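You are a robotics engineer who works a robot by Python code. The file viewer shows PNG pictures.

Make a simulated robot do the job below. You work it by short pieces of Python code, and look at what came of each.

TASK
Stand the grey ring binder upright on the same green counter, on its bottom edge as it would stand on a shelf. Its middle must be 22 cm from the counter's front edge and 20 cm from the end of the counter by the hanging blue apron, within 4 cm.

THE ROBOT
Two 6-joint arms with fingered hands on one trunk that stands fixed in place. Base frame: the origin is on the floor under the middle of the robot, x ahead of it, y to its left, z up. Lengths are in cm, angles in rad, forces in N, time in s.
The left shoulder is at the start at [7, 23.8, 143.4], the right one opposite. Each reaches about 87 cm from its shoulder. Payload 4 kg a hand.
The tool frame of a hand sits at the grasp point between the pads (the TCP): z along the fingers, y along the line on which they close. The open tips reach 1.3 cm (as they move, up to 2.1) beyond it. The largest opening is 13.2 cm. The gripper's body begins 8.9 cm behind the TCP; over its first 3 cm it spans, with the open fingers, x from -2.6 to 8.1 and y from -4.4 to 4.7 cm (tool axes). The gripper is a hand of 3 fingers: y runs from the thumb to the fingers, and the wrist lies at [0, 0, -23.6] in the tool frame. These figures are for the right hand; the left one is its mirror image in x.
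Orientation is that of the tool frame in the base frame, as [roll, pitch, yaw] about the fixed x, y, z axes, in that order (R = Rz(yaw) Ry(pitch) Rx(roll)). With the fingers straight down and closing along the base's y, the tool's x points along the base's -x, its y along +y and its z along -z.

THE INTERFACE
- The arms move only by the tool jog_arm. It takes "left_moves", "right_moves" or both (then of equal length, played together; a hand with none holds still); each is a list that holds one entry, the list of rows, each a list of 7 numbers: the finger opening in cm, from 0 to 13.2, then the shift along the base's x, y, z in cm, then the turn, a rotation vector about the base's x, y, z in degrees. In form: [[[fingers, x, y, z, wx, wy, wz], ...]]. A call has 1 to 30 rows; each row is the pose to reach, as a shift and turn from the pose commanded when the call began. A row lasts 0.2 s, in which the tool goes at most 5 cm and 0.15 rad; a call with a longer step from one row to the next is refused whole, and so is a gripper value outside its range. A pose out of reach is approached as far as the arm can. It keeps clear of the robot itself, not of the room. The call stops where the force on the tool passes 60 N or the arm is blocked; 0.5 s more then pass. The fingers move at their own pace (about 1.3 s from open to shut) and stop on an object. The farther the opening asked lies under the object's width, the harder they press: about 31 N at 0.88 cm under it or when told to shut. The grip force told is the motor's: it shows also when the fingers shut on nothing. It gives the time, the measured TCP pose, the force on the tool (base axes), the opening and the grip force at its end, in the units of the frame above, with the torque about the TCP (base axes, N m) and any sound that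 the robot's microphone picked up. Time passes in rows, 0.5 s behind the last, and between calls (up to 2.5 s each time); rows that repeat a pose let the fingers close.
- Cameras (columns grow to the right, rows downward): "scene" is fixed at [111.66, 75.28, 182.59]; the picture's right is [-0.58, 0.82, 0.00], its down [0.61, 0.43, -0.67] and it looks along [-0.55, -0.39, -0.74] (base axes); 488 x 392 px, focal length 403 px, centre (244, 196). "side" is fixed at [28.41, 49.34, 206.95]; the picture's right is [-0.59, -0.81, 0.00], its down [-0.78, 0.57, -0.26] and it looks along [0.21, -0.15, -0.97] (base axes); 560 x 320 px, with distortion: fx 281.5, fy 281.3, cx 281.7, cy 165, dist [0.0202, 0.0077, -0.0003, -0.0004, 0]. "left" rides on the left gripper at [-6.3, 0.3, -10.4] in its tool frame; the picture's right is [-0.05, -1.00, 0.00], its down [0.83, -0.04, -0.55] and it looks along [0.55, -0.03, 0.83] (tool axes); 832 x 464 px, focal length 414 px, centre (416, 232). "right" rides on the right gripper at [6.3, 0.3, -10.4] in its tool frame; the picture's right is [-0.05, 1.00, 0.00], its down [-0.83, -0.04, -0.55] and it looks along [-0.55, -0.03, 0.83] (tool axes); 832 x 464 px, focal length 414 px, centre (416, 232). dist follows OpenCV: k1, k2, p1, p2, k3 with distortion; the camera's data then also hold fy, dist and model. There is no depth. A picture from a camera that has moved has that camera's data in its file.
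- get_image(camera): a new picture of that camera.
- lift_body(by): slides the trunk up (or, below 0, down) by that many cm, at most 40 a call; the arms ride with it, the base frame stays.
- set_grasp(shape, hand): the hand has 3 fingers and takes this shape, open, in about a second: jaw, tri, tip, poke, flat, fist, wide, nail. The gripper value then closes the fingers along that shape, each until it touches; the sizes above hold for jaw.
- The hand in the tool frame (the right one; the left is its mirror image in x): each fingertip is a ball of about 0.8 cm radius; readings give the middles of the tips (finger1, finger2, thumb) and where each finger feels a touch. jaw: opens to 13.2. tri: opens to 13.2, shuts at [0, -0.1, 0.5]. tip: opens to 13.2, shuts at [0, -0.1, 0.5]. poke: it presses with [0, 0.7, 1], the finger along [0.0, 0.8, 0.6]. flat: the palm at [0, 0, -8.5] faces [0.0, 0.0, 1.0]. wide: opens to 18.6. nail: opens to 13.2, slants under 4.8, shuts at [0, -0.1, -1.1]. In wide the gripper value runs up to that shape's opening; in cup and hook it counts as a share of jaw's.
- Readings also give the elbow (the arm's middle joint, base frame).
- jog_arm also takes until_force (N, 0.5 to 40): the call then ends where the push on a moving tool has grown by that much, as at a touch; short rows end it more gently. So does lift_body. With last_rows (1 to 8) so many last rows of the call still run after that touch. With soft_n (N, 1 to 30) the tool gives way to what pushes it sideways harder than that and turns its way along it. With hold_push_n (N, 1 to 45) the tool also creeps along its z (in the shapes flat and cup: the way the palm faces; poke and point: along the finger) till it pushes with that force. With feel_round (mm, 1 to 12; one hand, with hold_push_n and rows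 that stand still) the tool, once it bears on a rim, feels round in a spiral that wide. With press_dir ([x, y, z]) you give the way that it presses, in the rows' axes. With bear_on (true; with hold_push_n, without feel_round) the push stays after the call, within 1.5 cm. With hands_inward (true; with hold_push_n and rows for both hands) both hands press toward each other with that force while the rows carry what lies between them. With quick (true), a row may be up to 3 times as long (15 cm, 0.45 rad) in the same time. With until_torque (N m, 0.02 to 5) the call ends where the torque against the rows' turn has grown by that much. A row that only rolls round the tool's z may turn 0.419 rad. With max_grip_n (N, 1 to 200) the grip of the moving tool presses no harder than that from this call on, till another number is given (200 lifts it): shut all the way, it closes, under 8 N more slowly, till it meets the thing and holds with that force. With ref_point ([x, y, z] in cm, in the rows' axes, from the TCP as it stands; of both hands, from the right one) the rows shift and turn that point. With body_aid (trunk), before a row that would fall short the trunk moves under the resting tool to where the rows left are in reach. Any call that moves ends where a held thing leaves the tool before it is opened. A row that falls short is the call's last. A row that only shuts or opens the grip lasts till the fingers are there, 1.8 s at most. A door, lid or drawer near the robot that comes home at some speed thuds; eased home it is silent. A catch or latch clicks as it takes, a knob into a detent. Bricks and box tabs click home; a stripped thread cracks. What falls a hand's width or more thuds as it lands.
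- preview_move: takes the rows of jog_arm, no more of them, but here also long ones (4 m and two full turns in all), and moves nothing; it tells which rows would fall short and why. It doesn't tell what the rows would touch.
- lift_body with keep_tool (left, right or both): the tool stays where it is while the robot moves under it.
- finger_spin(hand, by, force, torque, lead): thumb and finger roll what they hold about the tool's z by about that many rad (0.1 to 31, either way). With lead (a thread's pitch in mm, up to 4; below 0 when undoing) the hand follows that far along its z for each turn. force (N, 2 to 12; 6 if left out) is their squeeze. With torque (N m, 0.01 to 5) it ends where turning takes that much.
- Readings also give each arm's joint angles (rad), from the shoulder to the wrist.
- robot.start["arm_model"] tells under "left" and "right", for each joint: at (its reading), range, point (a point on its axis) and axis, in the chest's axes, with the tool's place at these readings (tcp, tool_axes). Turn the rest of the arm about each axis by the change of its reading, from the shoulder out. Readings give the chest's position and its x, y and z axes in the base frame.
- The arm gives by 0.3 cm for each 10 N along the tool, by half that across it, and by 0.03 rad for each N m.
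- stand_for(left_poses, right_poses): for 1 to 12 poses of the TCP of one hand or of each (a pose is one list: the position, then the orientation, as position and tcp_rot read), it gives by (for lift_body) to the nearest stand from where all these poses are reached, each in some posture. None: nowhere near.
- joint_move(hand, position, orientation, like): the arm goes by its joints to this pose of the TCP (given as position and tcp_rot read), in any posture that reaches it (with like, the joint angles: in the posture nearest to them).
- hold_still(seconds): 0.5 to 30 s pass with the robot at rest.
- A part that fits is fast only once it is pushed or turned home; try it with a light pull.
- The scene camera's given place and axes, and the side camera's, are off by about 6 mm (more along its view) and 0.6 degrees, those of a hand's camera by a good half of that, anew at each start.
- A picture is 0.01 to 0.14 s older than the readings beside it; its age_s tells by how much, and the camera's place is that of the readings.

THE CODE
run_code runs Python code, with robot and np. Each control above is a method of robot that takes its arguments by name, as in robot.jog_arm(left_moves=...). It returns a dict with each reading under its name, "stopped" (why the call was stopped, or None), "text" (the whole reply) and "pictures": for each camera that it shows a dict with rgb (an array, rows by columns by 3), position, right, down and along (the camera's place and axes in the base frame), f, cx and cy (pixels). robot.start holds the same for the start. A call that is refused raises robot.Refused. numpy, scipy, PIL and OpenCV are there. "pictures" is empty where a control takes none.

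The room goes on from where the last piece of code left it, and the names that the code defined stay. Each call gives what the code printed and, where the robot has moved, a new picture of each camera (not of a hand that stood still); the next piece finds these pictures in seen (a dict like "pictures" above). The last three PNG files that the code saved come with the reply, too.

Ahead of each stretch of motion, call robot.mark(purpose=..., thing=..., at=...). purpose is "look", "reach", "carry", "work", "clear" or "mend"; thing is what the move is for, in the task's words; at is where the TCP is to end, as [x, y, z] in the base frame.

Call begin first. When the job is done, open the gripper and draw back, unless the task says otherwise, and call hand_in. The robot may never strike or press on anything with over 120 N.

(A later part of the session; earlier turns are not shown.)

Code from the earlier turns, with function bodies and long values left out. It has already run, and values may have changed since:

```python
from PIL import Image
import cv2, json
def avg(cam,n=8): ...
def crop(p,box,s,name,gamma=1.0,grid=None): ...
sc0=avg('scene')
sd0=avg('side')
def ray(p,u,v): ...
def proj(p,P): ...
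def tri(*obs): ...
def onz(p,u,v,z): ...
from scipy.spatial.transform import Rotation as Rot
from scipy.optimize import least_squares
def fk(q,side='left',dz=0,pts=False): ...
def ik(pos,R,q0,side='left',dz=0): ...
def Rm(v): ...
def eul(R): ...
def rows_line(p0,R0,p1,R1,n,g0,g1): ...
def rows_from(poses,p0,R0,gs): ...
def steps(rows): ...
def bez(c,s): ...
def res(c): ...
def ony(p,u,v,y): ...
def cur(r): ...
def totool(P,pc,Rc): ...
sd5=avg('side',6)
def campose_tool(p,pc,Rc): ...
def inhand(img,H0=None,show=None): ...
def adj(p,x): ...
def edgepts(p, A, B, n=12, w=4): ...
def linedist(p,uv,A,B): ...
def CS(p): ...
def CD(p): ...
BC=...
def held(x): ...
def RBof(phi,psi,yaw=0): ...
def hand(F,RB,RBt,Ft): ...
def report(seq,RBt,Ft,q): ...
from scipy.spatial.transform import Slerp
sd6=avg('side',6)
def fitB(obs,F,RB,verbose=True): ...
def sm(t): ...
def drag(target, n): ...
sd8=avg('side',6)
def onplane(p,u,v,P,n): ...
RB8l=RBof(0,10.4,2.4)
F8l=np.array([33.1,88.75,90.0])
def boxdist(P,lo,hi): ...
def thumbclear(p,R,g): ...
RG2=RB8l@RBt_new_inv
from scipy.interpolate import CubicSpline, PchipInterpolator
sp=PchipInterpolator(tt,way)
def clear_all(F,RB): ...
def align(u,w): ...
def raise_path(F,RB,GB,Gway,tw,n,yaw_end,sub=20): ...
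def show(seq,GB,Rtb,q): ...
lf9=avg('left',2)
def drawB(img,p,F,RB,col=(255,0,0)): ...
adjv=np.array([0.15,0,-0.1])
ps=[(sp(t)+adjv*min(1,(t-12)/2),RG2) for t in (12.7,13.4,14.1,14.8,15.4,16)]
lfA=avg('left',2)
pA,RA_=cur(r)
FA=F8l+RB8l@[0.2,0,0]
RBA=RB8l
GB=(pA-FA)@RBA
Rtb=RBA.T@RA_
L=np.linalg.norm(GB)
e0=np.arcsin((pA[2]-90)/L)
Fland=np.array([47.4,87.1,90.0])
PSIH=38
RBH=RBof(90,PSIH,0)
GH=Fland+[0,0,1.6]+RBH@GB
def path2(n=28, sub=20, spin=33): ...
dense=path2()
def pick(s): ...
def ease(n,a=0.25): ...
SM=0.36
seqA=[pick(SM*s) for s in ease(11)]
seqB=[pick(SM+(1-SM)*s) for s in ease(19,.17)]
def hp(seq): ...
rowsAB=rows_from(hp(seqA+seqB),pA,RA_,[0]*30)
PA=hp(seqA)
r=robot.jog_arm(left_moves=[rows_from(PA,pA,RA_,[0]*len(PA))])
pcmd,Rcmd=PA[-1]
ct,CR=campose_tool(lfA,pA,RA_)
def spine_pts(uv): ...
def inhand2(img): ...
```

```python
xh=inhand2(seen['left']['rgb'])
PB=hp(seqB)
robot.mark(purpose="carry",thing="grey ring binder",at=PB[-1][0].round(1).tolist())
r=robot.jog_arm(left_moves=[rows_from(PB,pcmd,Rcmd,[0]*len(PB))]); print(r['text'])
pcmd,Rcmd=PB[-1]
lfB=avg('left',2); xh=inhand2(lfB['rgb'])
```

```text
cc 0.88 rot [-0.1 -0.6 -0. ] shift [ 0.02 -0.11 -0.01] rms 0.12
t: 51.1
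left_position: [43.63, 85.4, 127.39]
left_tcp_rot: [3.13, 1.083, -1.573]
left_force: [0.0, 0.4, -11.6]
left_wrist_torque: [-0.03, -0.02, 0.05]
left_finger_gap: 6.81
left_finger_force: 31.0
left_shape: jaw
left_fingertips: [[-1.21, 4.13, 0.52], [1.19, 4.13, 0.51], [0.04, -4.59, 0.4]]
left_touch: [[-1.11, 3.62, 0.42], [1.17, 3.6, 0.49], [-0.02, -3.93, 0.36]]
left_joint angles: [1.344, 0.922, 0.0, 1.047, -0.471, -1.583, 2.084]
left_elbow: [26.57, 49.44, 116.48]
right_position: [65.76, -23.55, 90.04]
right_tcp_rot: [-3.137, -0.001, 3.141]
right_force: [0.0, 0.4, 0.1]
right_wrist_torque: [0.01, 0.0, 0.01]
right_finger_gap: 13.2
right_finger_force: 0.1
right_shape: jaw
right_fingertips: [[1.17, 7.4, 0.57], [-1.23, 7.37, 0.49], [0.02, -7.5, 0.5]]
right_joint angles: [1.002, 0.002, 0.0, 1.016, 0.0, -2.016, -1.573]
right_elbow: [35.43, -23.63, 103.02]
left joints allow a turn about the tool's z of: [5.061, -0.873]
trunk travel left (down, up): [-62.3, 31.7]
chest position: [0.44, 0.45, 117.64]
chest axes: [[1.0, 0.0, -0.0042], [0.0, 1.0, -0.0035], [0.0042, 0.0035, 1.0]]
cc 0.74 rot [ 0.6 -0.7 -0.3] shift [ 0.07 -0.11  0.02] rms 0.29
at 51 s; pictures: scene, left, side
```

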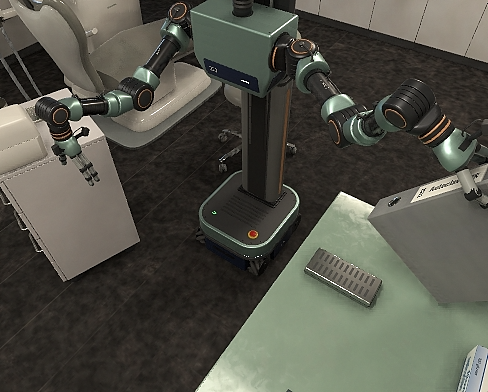

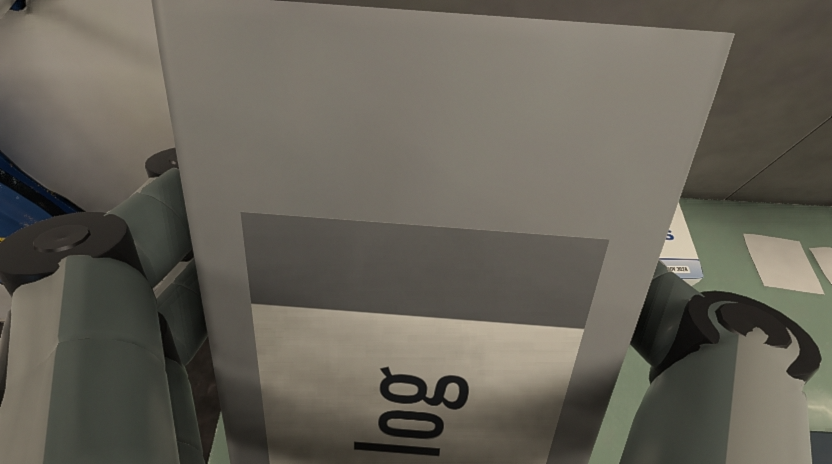

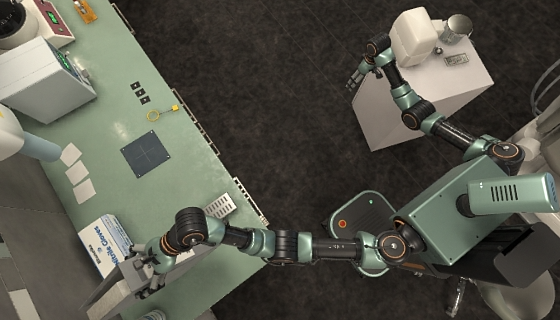

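```python
scB=avg('scene',6); sdB=avg('side',6); pB,RBh=cur(r)
def binder_now(p,R,x):
    D=Rot.from_rotvec(x[:3]).as_matrix(); RBt=D@Rtb.T; Ft=D@(-Rtb.T@GB)+x[3:]
    return p+R@Ft,R@RBt
FB,RBB=binder_now(pB,RBh,xh); print((FB+BC@RBB.T).round(1))
def over(p,box,s,F,RB,name,gamma=0.7):
    x0,y0,x1,y1=box
    a=(255*(p['rgb'][y0:y1,x0:x1]/255.)**gamma).astype(np.uint8); a=cv2.resize(a,None,fx=s,fy=s,interpolation=cv2.INTER_CUBIC)
    for i,P in enumerate(F+BC@RB.T):
        u=(proj(p,P)-[x0,y0])*s; cv2.circle(a,(int(u[0]),int(u[1])),4,(255,0,0),1); cv2.putText(a,str(i),(int(u[0])+6,int(u[1])),0,0.5,(255,0,0),1)
    Image.fromarray(a).save(name)
over(CS(scB),(290,160,488,340),6,FB,RBB,'a.png'); over(CD(sdB),(60,180,260,320),6,FB,RBB,'b.png')
print('case',[onz(CS(scB),u+.5,v+.5,92.8) for u,v in [(304.5,267.5),(319,247.5),(381.5,280),(369.5,303)]])
```

```text
[[ 47.5  87.7  91.7]
 [ 47.4  65.1 108.8]
 [ 47.6 106.8 116.9]
 [ 47.5  84.3 134.1]
 [ 40.9  87.7  91.7]
 [ 39.6  65.1 108.8]
 [ 41.  106.9 116.9]
 [ 39.7  84.3 134.1]]
case [array([57.58, 56.01, 92.8 ]), array([49.9 , 56.17, 92.8 ]), array([49.7 , 73.71, 92.8 ]), array([57.34, 73.74, 92.8 ])]
at 51 s; pictures: a.png, b.png
```

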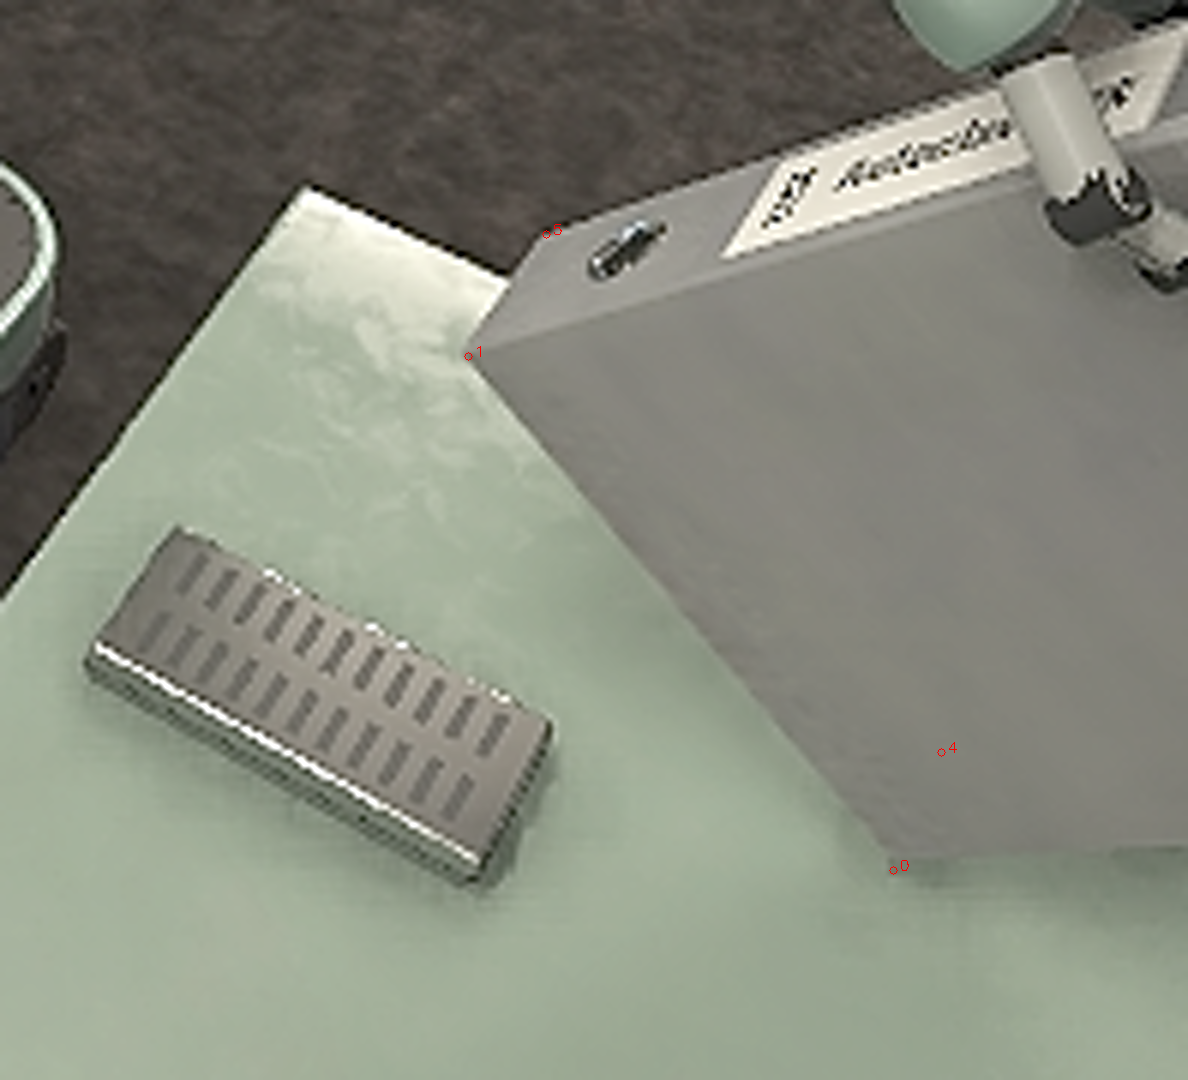

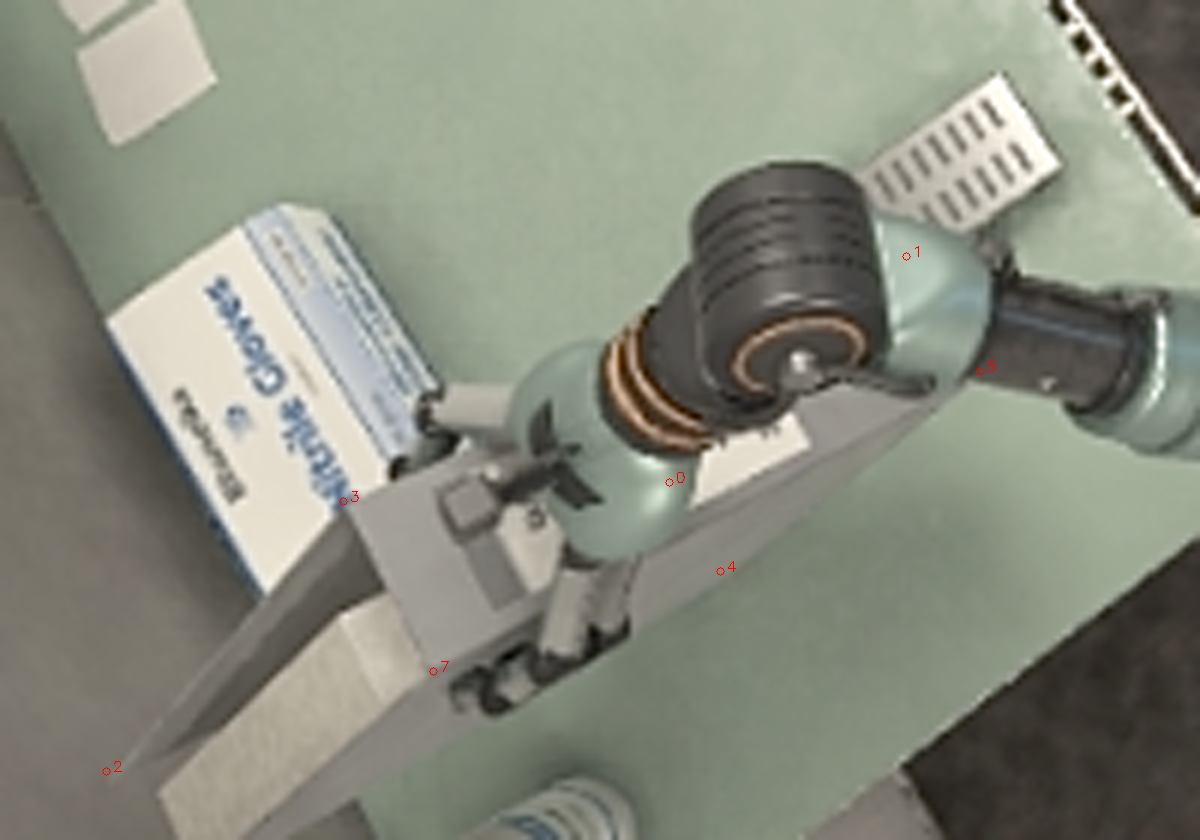

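```python
rows=[[0,0.45*min(1,(i+1)/3),-0.35*min(1,(i+1)/3),-z,0,0,0] for i,z in enumerate([0.4,0.8,1.15,1.4,1.6,1.8,2.0,2.2,2.4,2.6])]
robot.mark(purpose="carry",thing="grey ring binder",at=[44.1,85.0,125.6])
r=robot.jog_arm(left_moves=[rows],until_force=3); print(r['text'])
```

```text
t: 53.0
left_position: [44.16, 84.88, 125.69]
left_tcp_rot: [3.127, 1.08, -1.574]
left_force: [0.8, 0.0, -9.9]
left_wrist_torque: [-0.04, 0.01, 0.01]
left_finger_gap: 6.81
left_finger_force: 31.0
left_shape: jaw
left_fingertips: [[-1.21, 4.13, 0.52], [1.19, 4.13, 0.51], [0.04, -4.59, 0.4]]
left_touch: [[-1.19, 3.58, 0.56], [1.24, 3.6, 0.62], [0.0, -4.0, 0.39]]
left_joint angles: [1.278, 0.934, 0.0, 1.08, -0.435, -1.597, 2.122]
left_elbow: [26.31, 49.58, 115.2]
right_position: [65.79, -23.54, 90.01]
right_tcp_rot: [-3.137, -0.003, 3.141]
right_force: [-0.6, 0.0, 0.4]
right_wrist_torque: [-0.02, -0.01, 0.01]
right_finger_gap: 13.2
right_finger_force: 0.2
right_shape: jaw
right_fingertips: [[1.17, 7.4, 0.57], [-1.23, 7.37, 0.49], [0.02, -7.5, 0.5]]
right_joint angles: [1.002, 0.002, 0.0, 1.014, 0.0, -2.016, -1.573]
right_elbow: [35.8, -23.91, 102.86]
left joints allow a turn about the tool's z of: [5.061, -0.873]
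trunk travel left (down, up): [-62.3, 31.7]
chest position: [0.45, 0.41, 117.64]
chest axes: [[1.0, 0.0, -0.0043], [0.0, 1.0, -0.0031], [0.0043, 0.0031, 1.0]]
stopped in row 7 (left hand): the force on the tool changed by as much as was asked; the commanded pose now lies on the row's line, as far along as the tool got
at 53 s; pictures: scene, left, side
```

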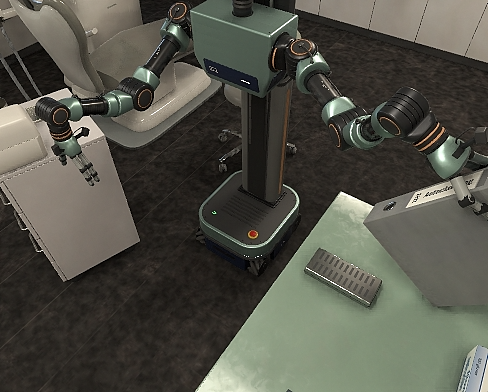

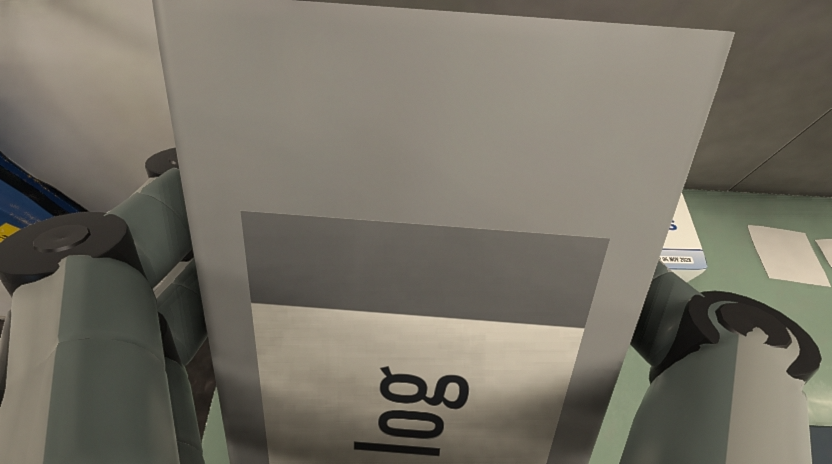

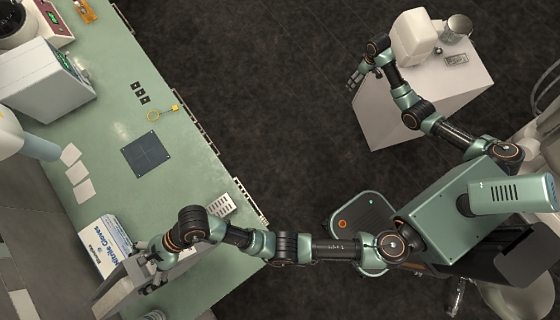

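```python
pL,RL=cur(r); xh=inhand2(seen['left']['rgb'])
FL,RBL=binder_now(pL,RL,xh); print(FL,RBL.T)
FL[2]=90.0
GB2=(pL-FL)@RBL; Rtb2=RBL.T@RL
psiL=np.degrees(np.arcsin(-RBL[2,1])); print(psiL,GB2)
sl2=Slerp([0,1],Rot.from_matrix([RBL,RBof(90,3.5,0)]))
seqC=[(FL,sl2(s).as_matrix()) for s in np.clip(ease(17,.25),0,1)]
q=show(seqC[::2],GB2,Rtb2,np.array(r['left_joint angles']))
PC=[(F+RB@GB2,RB@Rtb2) for F,RB in seqC]
rows=rows_from(PC,pL,RL,[0]*len(PC)); print(steps(rows))
pv=robot.preview_move(left_moves=[rows])['text']; print(pv)
if 'every row' in pv:
    robot.mark(purpose="carry",thing="grey ring binder",at=PC[-1][0].round(1).tolist())
    r=robot.jog_arm(left_moves=[rows]); print(r['text']); pcmd,Rcmd=PC[-1]
    lfC=avg('left',2); xh=inhand2(lfC['rgb']); pC,RC=cur(r)
    FC,RBC=binder_now(pC,RC,xh); print((FC+BC@RBC.T).round(1))
    scC=avg('scene',6); sdC=avg('side',6)
    over(CS(scC),(290,130,488,340),6,FC,RBC,'a.png'); over(CD(sdC),(100,170,290,320),6,FC,RBC,'b.png')
```

```text
cc 0.75 rot [ 0.5 -0.5 -0.3] shift [ 0.07 -0.11  0.02] rms 0.25
[47.919 86.925 89.967] [[ 0.003  0.61   0.793]
 [ 0.     0.793 -0.61 ]
 [-1.     0.002  0.002]]
37.57020538419195 [ 27.028 -23.384   3.84 ]
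F [47.9 86.9 90. ] G [ 44.2  84.6 125.7] phi 90 n-az 180 bottle 6.0 gloves 7.1 wall 6.3 case 5.7 low 0.0 [ 1.28  0.92  0.    1.06 -0.45 -1.58  2.13] 0.0 [ 26.  49. 115.]
F [47.9 86.9 90. ] G [ 44.2  82.9 125.5] phi 90 n-az 180 bottle 6.3 gloves 7.4 wall 7.5 case 5.2 low 0.0 [ 1.17  0.94  0.    1.19 -0.42 -1.63  2.17] 0.0 [ 26.  50. 113.]
F [47.9 86.9 90. ] G [ 44.1  80.  125.1] phi 90 n-az 180 bottle 7.2 gloves 7.9 wall 9.8 case 4.2 low 0.0 [ 1.    0.98  0.    1.38 -0.39 -1.7   2.25] 0.0 [ 24.  50. 110.]
F [47.9 86.9 90. ] G [ 44.1  76.8 124.3] phi 90 n-az 180 bottle 8.4 gloves 8.6 wall 12.4 case 3.1 low 0.0 [ 0.84  1.    0.    1.55 -0.4  -1.75  2.33] 0.0 [ 22.  51. 108.]
F [47.9 86.9 90. ] G [ 44.1  73.8 123.2] phi 90 n-az 180 bottle 9.8 gloves 9.3 wall 15.0 case 2.1 low 0.0 [ 0.71  1.    0.    1.68 -0.45 -1.79  2.39] 0.0 [ 20.  51. 106.]
F [47.9 86.9 90. ] G [ 44.1  70.8 121.9] phi 90 n-az 180 bottle 11.2 gloves 10.1 wall 17.8 case 1.4 low 0.0 [ 0.59  0.98  0.    1.79 -0.55 -1.81  2.44] 0.0 [ 19.  50. 104.]
F [47.9 86.9 90. ] G [ 44.1  68.  120.3] phi 90 n-az 180 bottle 12.6 gloves 10.9 wall 20.6 case 1.4 low 0.0 [ 0.49  0.92  0.    1.86 -0.69 -1.81  2.46] 0.0 [ 19.  49. 102.]
F [47.9 86.9 90. ] G [ 44.1  66.  119. ] phi 90 n-az 180 bottle 13.7 gloves 11.4 wall 22.7 case 1.4 low 0.0 [ 0.43  0.86  0.    1.91 -0.81 -1.78  2.48] 0.0 [ 18.  48. 100.]
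F [47.9 86.9 90. ] G [ 44.1  65.2 118.4] phi 90 n-az -180 bottle 14.1 gloves 11.6 wall 23.5 case 1.4 low 0.0 [ 0.4   0.83  0.    1.92 -0.86 -1.77  2.48] 0.0 [18. 48. 99.]
(np.float64(1.62), np.float64(0.045))
every row is in reach
left fingertips at the last pose, as now bent (base frame): [[39.9, 65.7, 119.7], [39.9, 65.9, 117.3], [48.5, 65.7, 118.5]]
t: 56.7
left_position: [43.86, 65.22, 118.38]
left_tcp_rot: [-0.049, 1.47, 1.529]
left_force: [-0.3, -1.1, -7.0]
left_wrist_torque: [0.0, 0.04, -0.01]
left_finger_gap: 6.78
left_finger_force: 31.4
left_shape: jaw
left_fingertips: [[-1.21, 4.13, 0.52], [1.19, 4.13, 0.51], [0.04, -4.59, 0.4]]
left_touch: [[-1.2, 3.59, 0.53], [1.2, 3.62, 0.56], [-0.01, -3.86, 0.43]]
left_joint angles: [0.387, 0.862, 0.0, 1.946, -0.833, -1.798, 2.489]
left_elbow: [17.73, 48.6, 99.69]
right_position: [65.82, -23.68, 89.95]
right_tcp_rot: [-3.137, -0.001, 3.141]
right_force: [-0.4, -0.4, 0.3]
right_wrist_torque: [0.0, 0.0, 0.02]
right_finger_gap: 13.2
right_finger_force: 0.1
right_shape: jaw
right_fingertips: [[1.17, 7.4, 0.57], [-1.23, 7.37, 0.49], [0.02, -7.5, 0.5]]
right_joint angles: [1.004, 0.0, 0.0, 1.012, -0.002, -2.014, -1.573]
right_elbow: [35.8, -23.91, 102.86]
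left joints allow a turn about the tool's z of: [5.411, -0.524]
trunk travel left (down, up): [-62.3, 31.7]
chest position: [0.44, 0.31, 117.67]
chest axes: [[1.0, 0.0, -0.0037], [0.0, 1.0, -0.0017], [0.0037, 0.0017, 1.0]]
cc 0.87 rot [ 0.1 -0.4  0.1] shift [ 0.09 -0.05 -0.02] rms 0.32
[[ 47.5  86.8  89.8]
 [ 47.6  58.5  91.7]
 [ 47.6  88.9 121.4]
 [ 47.7  60.6 123.3]
 [ 40.9  86.8  89.8]
 [ 39.8  58.5  91.7]
 [ 41.   88.8 121.5]
 [ 39.9  60.6 123.3]]
at 57 s; pictures: scene, left, side, a.png, b.png
```

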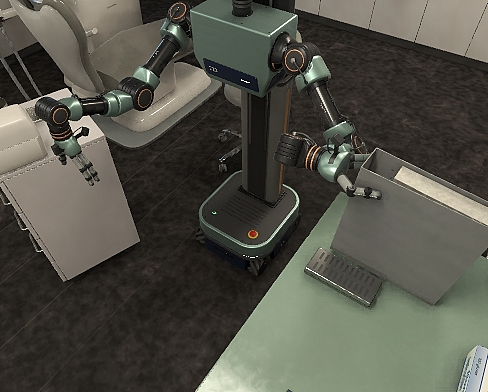

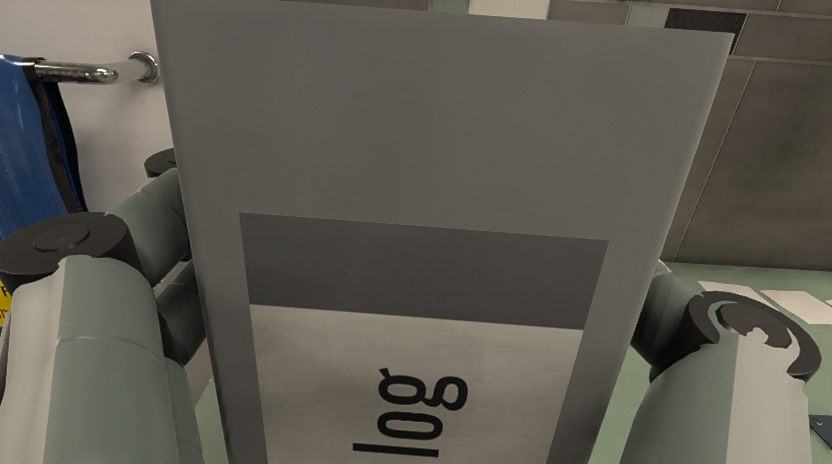

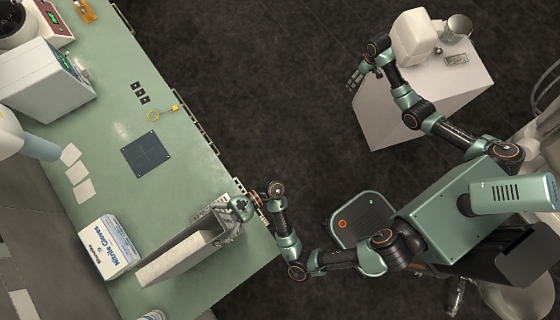

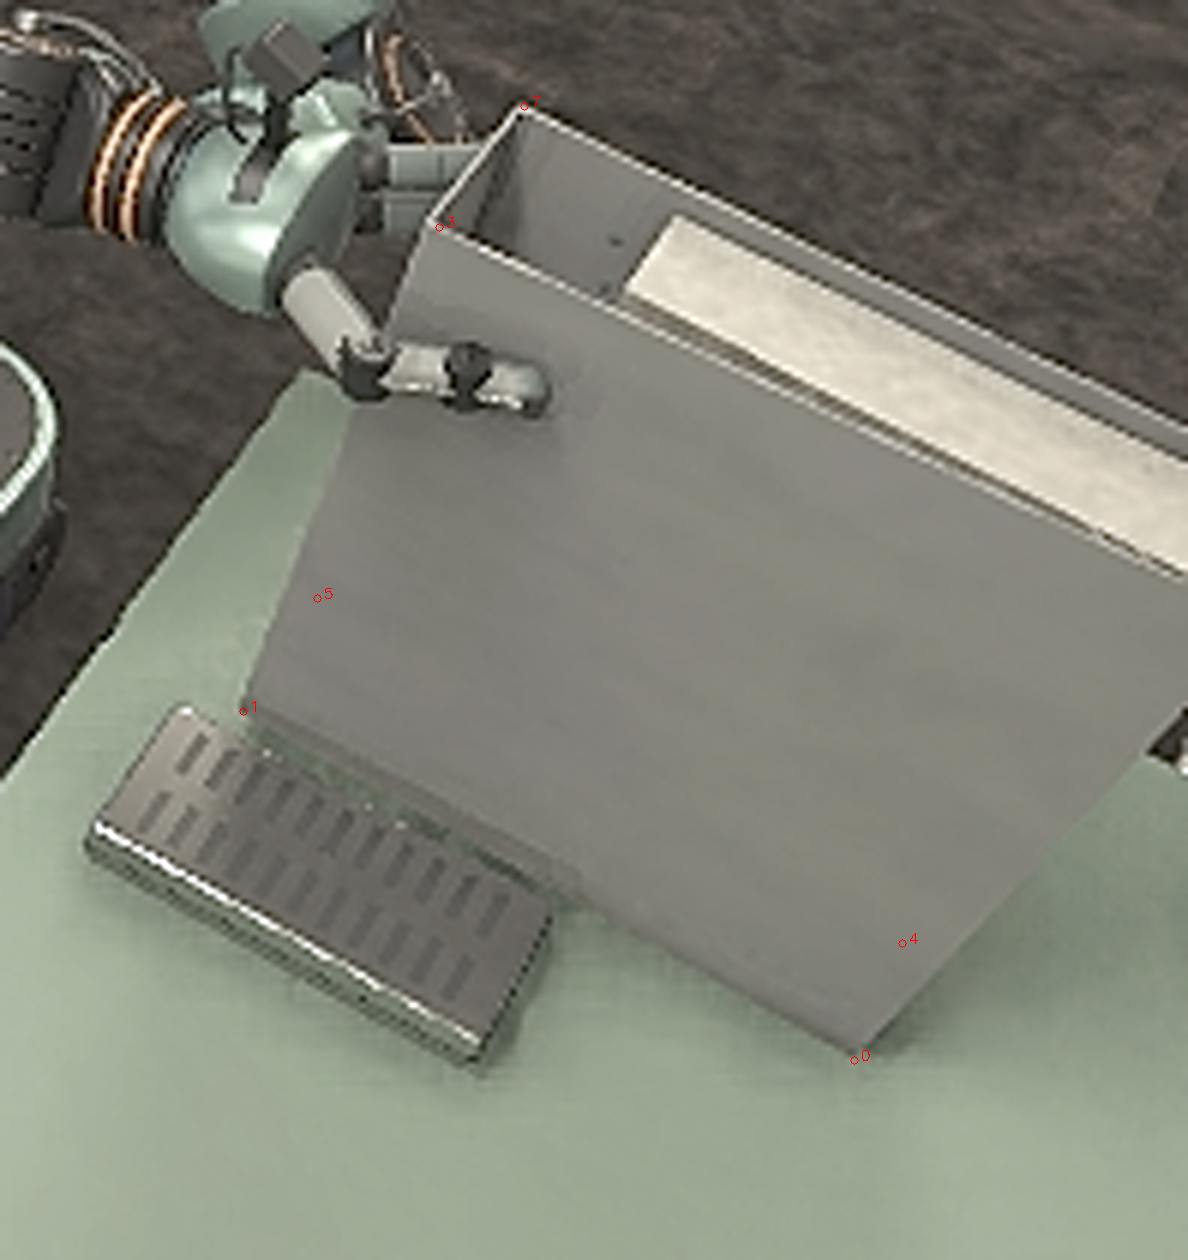

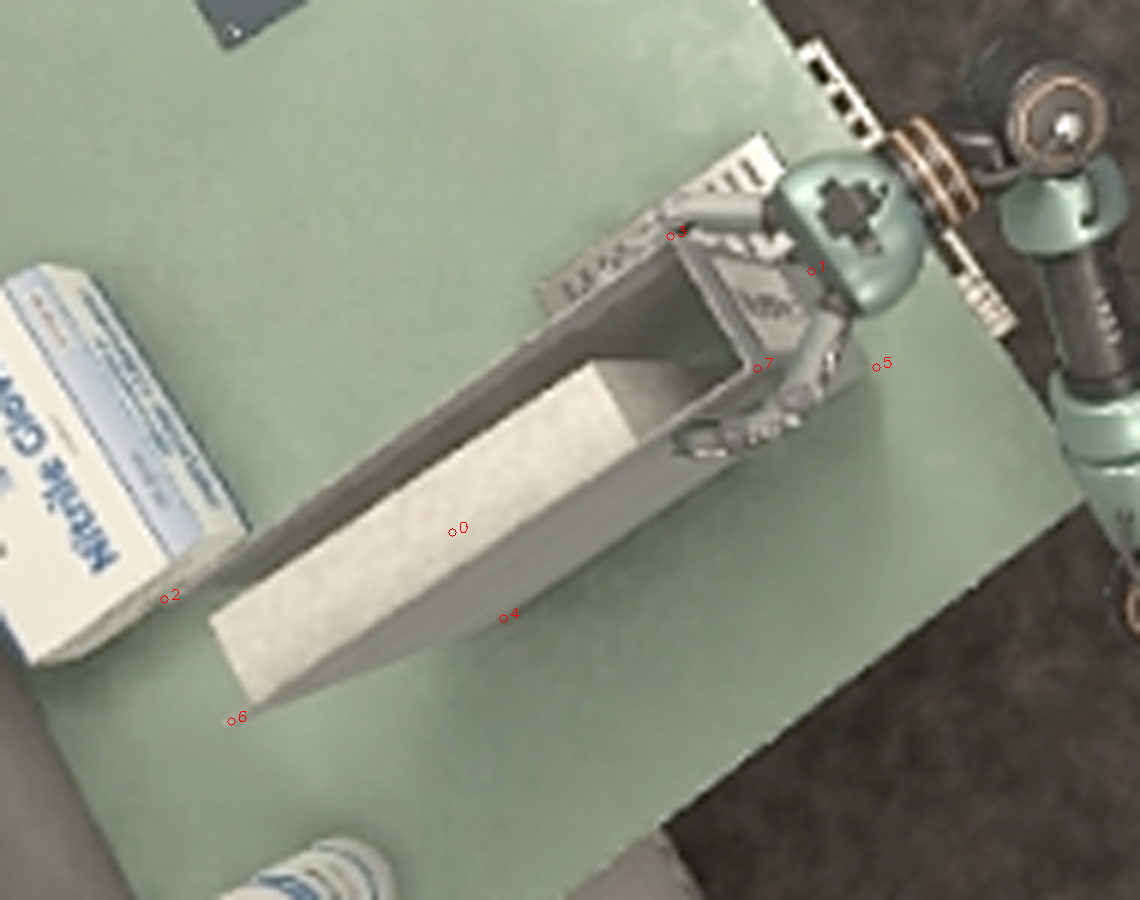

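```python
pl=[2.8,2.1,1.5,1.0,0.6,0.2,-0.2,-0.6,-1.0,-1.4]
PD=[(FL+RBof(90,ps,0)@GB2,RBof(90,ps,0)@Rtb2) for ps in pl]
robot.mark(purpose="carry",thing="grey ring binder",at=[44.1,63.5,117.0])
r=robot.jog_arm(left_moves=[rows_from(PD,pcmd,Rcmd,[0]*len(PD))],until_force=5); print(r['text'])
lfD=avg('left',2); xh=inhand2(lfD['rgb']); pD,RD=cur(r)
FD,RBD=binder_now(pD,RD,xh); print((FD+BC@RBD.T).round(1))
```

```text
t: 59.4
left_position: [43.92, 63.02, 116.94]
left_tcp_rot: [-0.048, 1.383, 1.532]
left_force: [0.1, -2.0, -2.9]
left_wrist_torque: [-0.04, 0.03, 0.07]
left_finger_gap: 6.78
left_finger_force: 31.0
left_shape: jaw
left_fingertips: [[-1.21, 4.13, 0.52], [1.19, 4.13, 0.51], [0.04, -4.59, 0.4]]
left_touch: [[-1.22, 3.68, 0.44], [1.17, 3.62, 0.55], [0.0, -3.93, 0.37]]
left_joint angles: [0.328, 0.77, 0.0, 1.958, -1.002, -1.737, 2.505]
left_elbow: [17.44, 45.99, 96.82]
right_position: [65.75, -23.82, 89.9]
right_tcp_rot: [-3.139, -0.001, 3.141]
right_force: [-0.6, -0.4, 0.3]
right_wrist_torque: [-0.02, 0.02, 0.01]
right_finger_gap: 13.2
right_finger_force: 0.1
right_shape: jaw
right_fingertips: [[1.17, 7.4, 0.57], [-1.23, 7.37, 0.49], [0.02, -7.5, 0.5]]
right_joint angles: [1.004, 0.0, 0.0, 1.011, -0.002, -2.014, -1.571]
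right_elbow: [35.8, -23.91, 102.86]
left joints allow a turn about the tool's z of: [5.411, -0.349]
trunk travel left (down, up): [-62.3, 31.7]
chest position: [0.39, 0.13, 117.72]
chest axes: [[1.0, -0.0002, -0.0034], [0.0002, 1.0, -0.001], [0.0034, 0.001, 1.0]]
stopped in row 10 (left hand): the force on the tool changed by as much as was asked; the commanded pose now lies on the row's line, as far along as the tool got
cc 0.86 rot [-0.1  0.8  0.1] shift [ 0.06 -0.05 -0.02] rms 0.25
[[ 47.5  86.4  89.9]
 [ 47.7  58.1  89.9]
 [ 47.5  86.4 121.6]
 [ 47.7  58.1 121.6]
 [ 41.   86.4  89.9]
 [ 40.   58.   89.9]
 [ 41.   86.4 121.6]
 [ 40.   58.  121.6]]
at 59 s; pictures: scene, left, side
```

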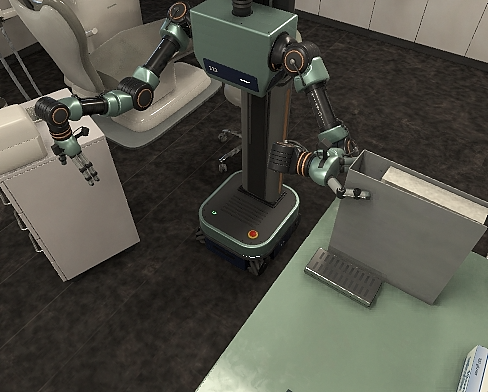

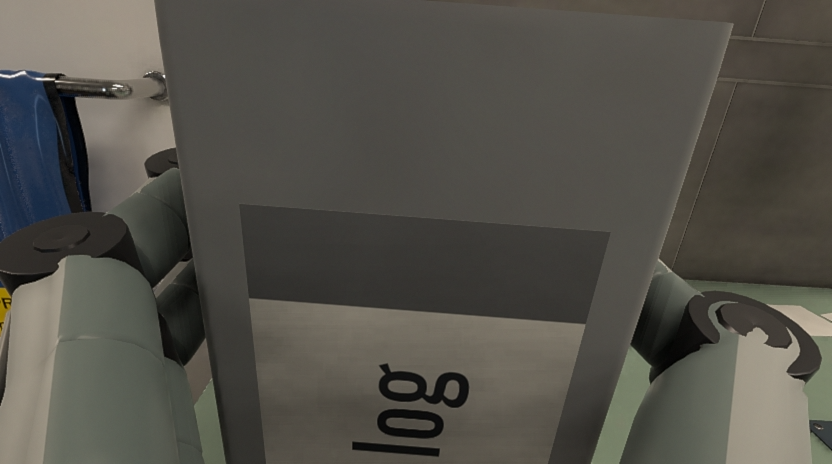

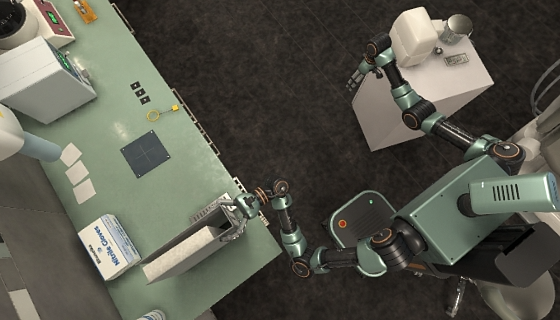

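```python
rows=[[10.6,0,0,0,0,0,0]]+[[g,0,-y,0,0,0,0] for g,y in zip([10.8,11.2,11.6,12,12.4,12.8,13.2,13.2],[0.8,2.5,5,8,11,13.7,15.4,16])]
pv=robot.preview_move(left_moves=[rows])['text']; print(pv)
if 'every row' in pv:
    robot.mark(purpose="clear",thing="grey ring binder",at=[43.9,47.0,117.0])
    r=robot.jog_arm(left_moves=[rows]); print(r['text'])
    scE=avg('scene',6); sdE=avg('side',6); lfE=avg('left',2)
    crop(scE,(290,130,488,340),6,'a.png',0.7,10); crop(sdE,(100,170,290,320),7,'b.png',0.7,10)
```

```text
every row is in reach
left fingertips at the last pose, as now bent (base frame): [[39.9, 47.6, 118.1], [39.9, 48.0, 115.7], [48.5, 47.8, 116.9]]
t: 63.5
left_position: [44.05, 47.58, 116.88]
left_tcp_rot: [-0.044, 1.387, 1.539]
left_force: [0.9, 0.6, -0.2]
left_wrist_torque: [0.01, 0.01, 0.02]
left_finger_gap: 13.07
left_finger_force: 0.1
left_shape: jaw
left_fingertips: [[-1.23, 7.42, 0.46], [1.17, 7.39, 0.56], [0.03, -7.55, 0.42]]
left_joint angles: [0.405, 0.026, 0.0, 2.082, -1.672, -1.443, 2.243]
left_elbow: [22.2, 24.54, 89.57]
right_position: [65.74, -23.85, 89.89]
right_tcp_rot: [-3.139, -0.001, 3.141]
right_force: [-0.3, -0.6, -0.2]
right_wrist_torque: [0.02, -0.01, 0.0]
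right_finger_gap: 13.2
right_finger_force: 0.1
right_shape: jaw
right_fingertips: [[1.17, 7.4, 0.57], [-1.23, 7.37, 0.49], [0.02, -7.5, 0.5]]
right_joint angles: [1.004, 0.0, 0.0, 1.011, -0.002, -2.014, -1.571]
right_elbow: [35.6, -23.94, 103.38]
left joints allow a turn about the tool's z of: [5.236, -0.698]
trunk travel left (down, up): [-62.3, 31.7]
chest position: [0.42, 0.07, 117.58]
chest axes: [[1.0, 0.0, -0.0032], [0.0, 1.0, -0.0003], [0.0032, 0.0003, 1.0]]
at 64 s; pictures: scene, left, side, a.png, b.png
```

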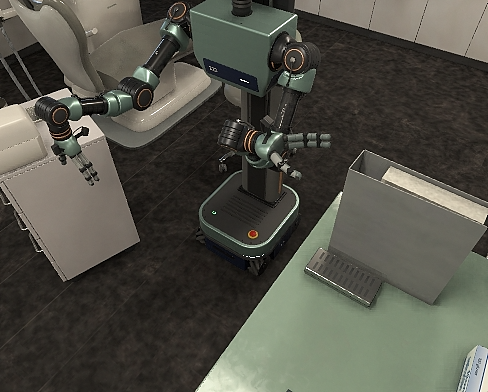

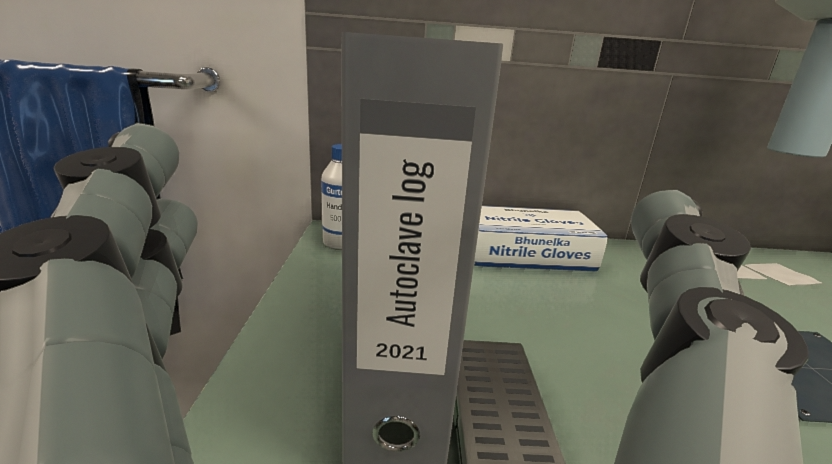

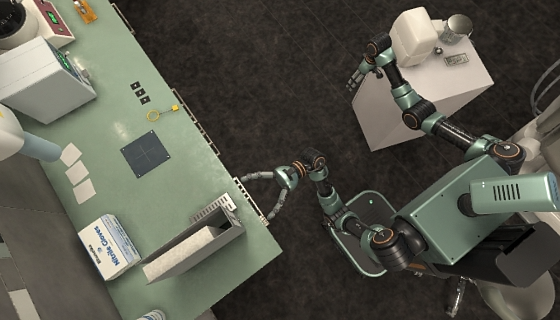

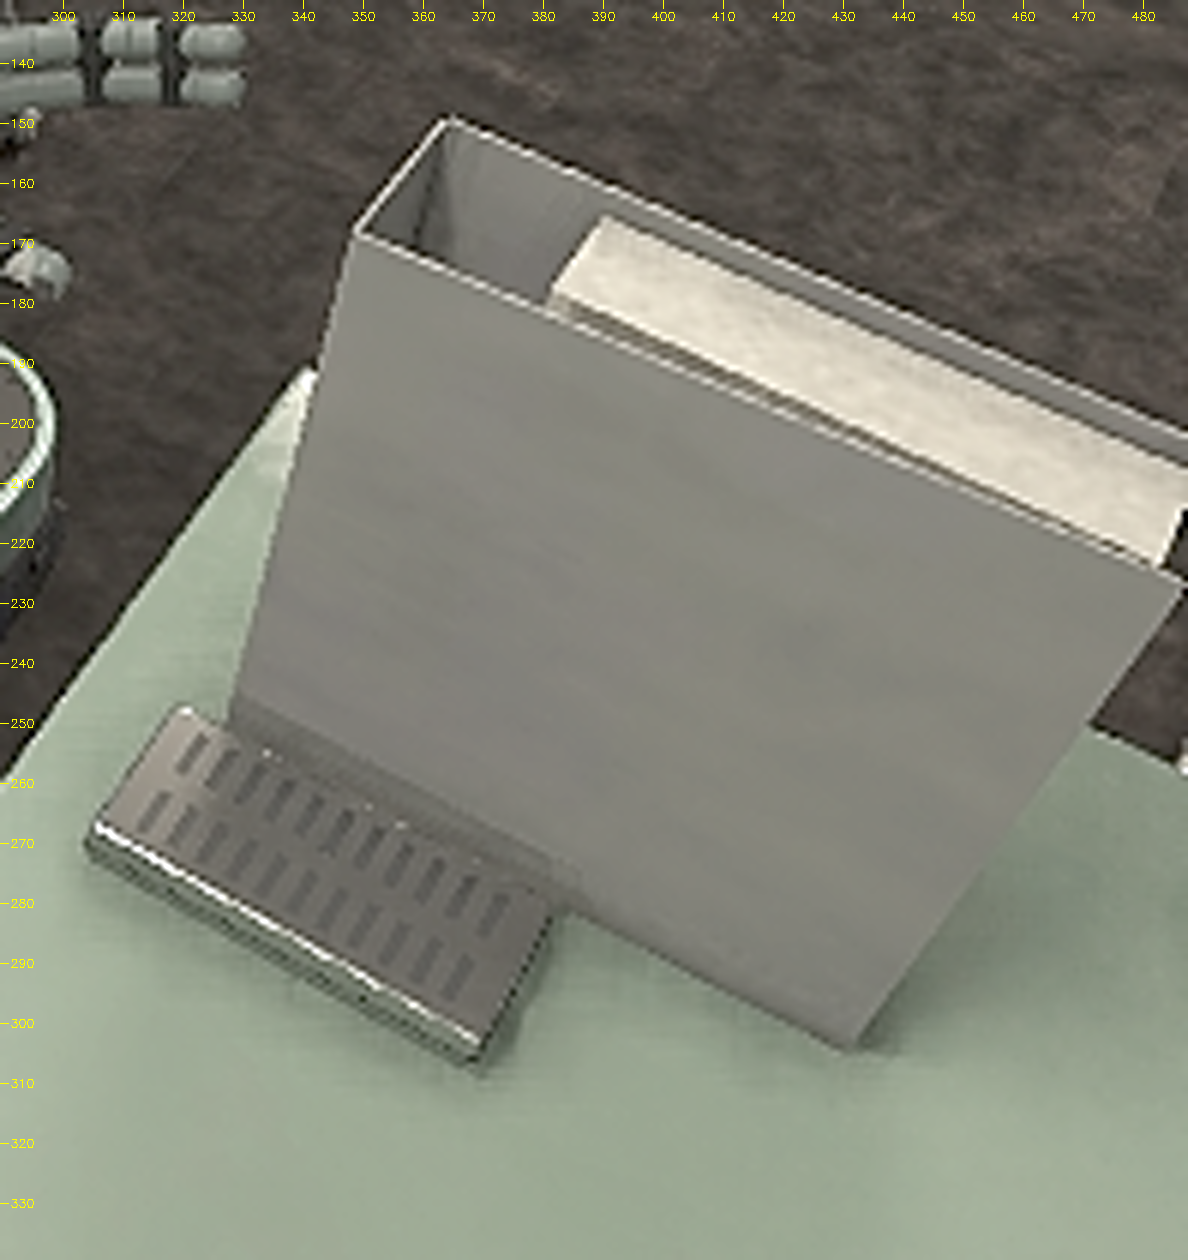

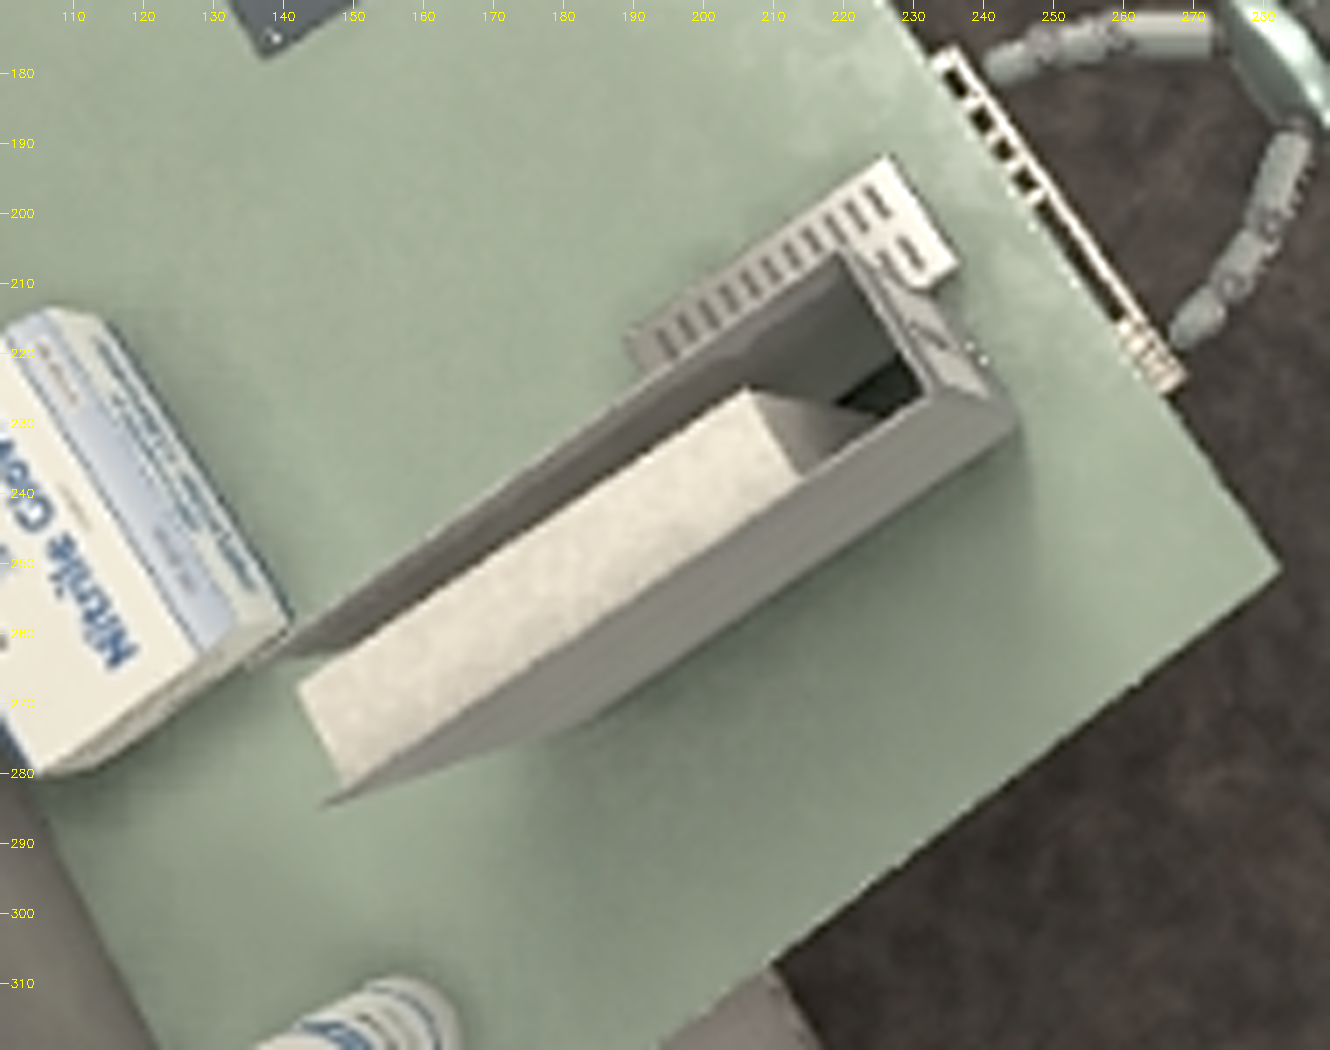

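```python
a,b=CS(scE),CD(sdE)
obs=[(a,BC[7],(364,148.5),1),(a,BC[3],(348,168),1),(a,BC[0],(431,304.5),1),(a,BC[2],(487.5,227),1),
     (b,BC[3],(219.5,204.5),1),(b,BC[7],(232.5,226),1),(b,BC[5],(245.3,230),1),(b,BC[6],(145.3,284.7),1),(b,BC[2],(134.5,265.5),1)]
FZ,RBZ=fitB(obs,FD,RBD)
mid=(FZ+BC@RBZ.T).mean(0); print('middle',mid,'from front',mid[1]-51,'from end',mid[0]-25,'lean deg',np.degrees(np.arccos(RBZ[2,0])))
d=np.abs(sdE['rgb'].astype(float)-sd0['rgb']).mean(2); d2=np.abs(scE['rgb'].astype(float)-sc0['rgb']).mean(2)
Image.fromarray(np.clip(d*5,0,255).astype(np.uint8)).resize((1120,640)).save('a.png'); Image.fromarray(np.clip(d2*5,0,255).astype(np.uint8)).resize((976,784)).save('b.png')
```

```text
res [-0.   0.1  1.7  0.4  0.3  0.4  1.  -0.2  0.  -0.4  1.5 -0.7  1.3 -0.2
  0.6 -0.4 -0.  -1.3]
[[ 47.4  86.5  90.1]
 [ 47.8  58.1  90. ]
 [ 47.5  86.4 121.8]
 [ 47.8  58.  121.7]
 [ 40.9  86.4  90.1]
 [ 40.   58.   90. ]
 [ 41.   86.3 121.8]
 [ 40.1  57.9 121.7]]
axes [[ 0.002 -0.003  1.   ]
 [-0.012  1.     0.003]
 [-1.    -0.012  0.002]]
middle [ 44.066  72.206 105.916] from front 21.206477418204315 from end 19.065906416261043 lean deg 0.2354522562779296
at 64 s; pictures: a.png, b.png
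```

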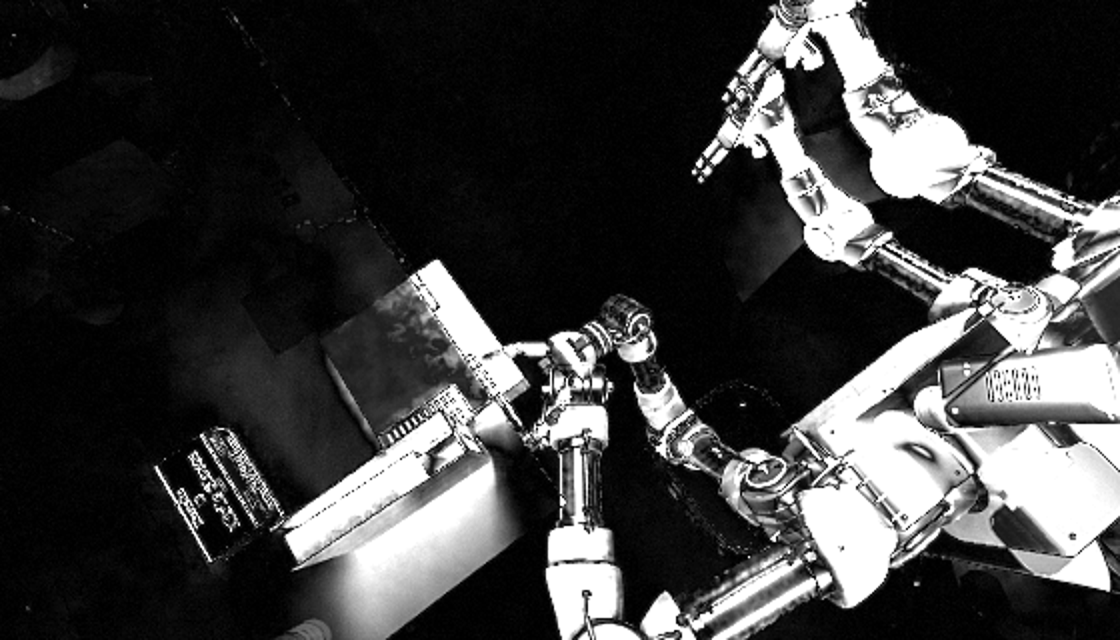

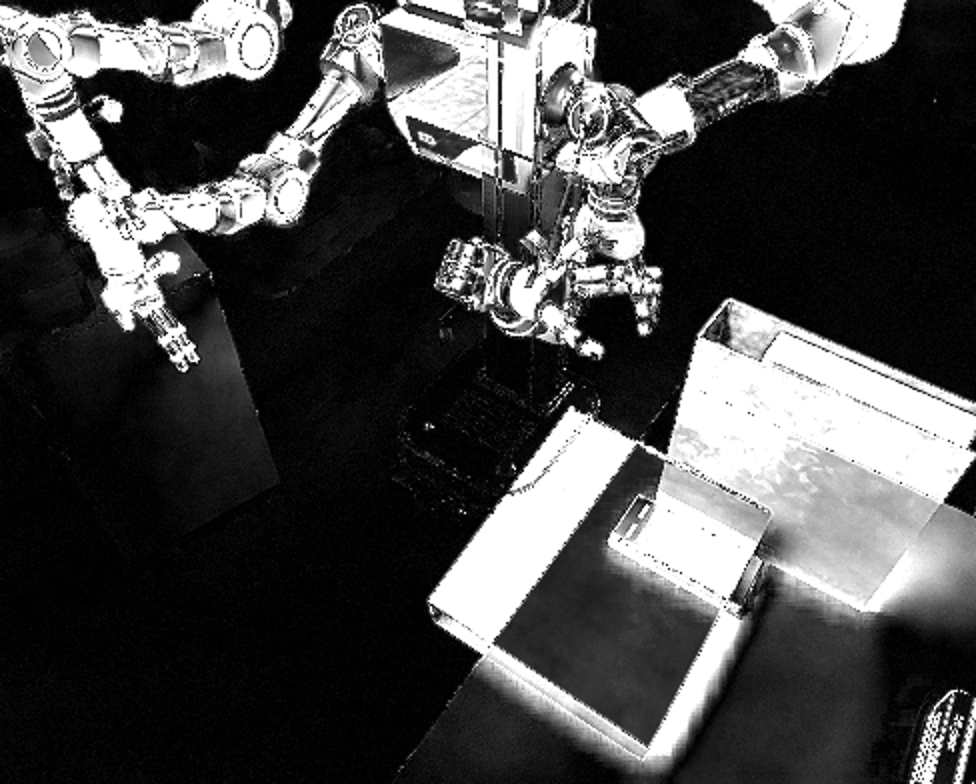

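```python
def shift(p,q,box):
    x0,y0,x1,y1=box; g=lambda p:cv2.cvtColor(p['rgb'],cv2.COLOR_RGB2GRAY).astype(np.float32)
    W=np.float32([[1,0,x0],[0,1,y0]]); cc,W=cv2.findTransformECC(g(p)[y0:y1,x0:x1].copy(),g(q),W,cv2.MOTION_EUCLIDEAN,(3,100,1e-6),None,1)
    c=np.array([(x1-x0)/2,(y1-y0)/2,1]); u=W@c
    return (onz(CD(p),*u,96.5)-onz(CD(p),c[0]+x0,c[1]+y0,96.5)).round(2), round(float(np.degrees(np.arctan2(W[1,0],W[0,0]))),1)
for nm,p in [('lifted',sd5),('after slip',sd6),('laid down',sd8),('end',sdE)]: print(nm,shift(sd0,p,(82,222,114,268)))
```

```text
lifted (array([0., 0., 0.]), 0.0)
after slip (array([-0.02,  0.21,  0.  ]), -0.2)
laid down (array([-0.02,  0.21,  0.  ]), -0.2)
end (array([-0.02,  0.21,  0.  ]), -0.2)
at 64 s; pictures: none, as the robot has not moved
```

Request:
hand_in()

```text
Handed in.
```

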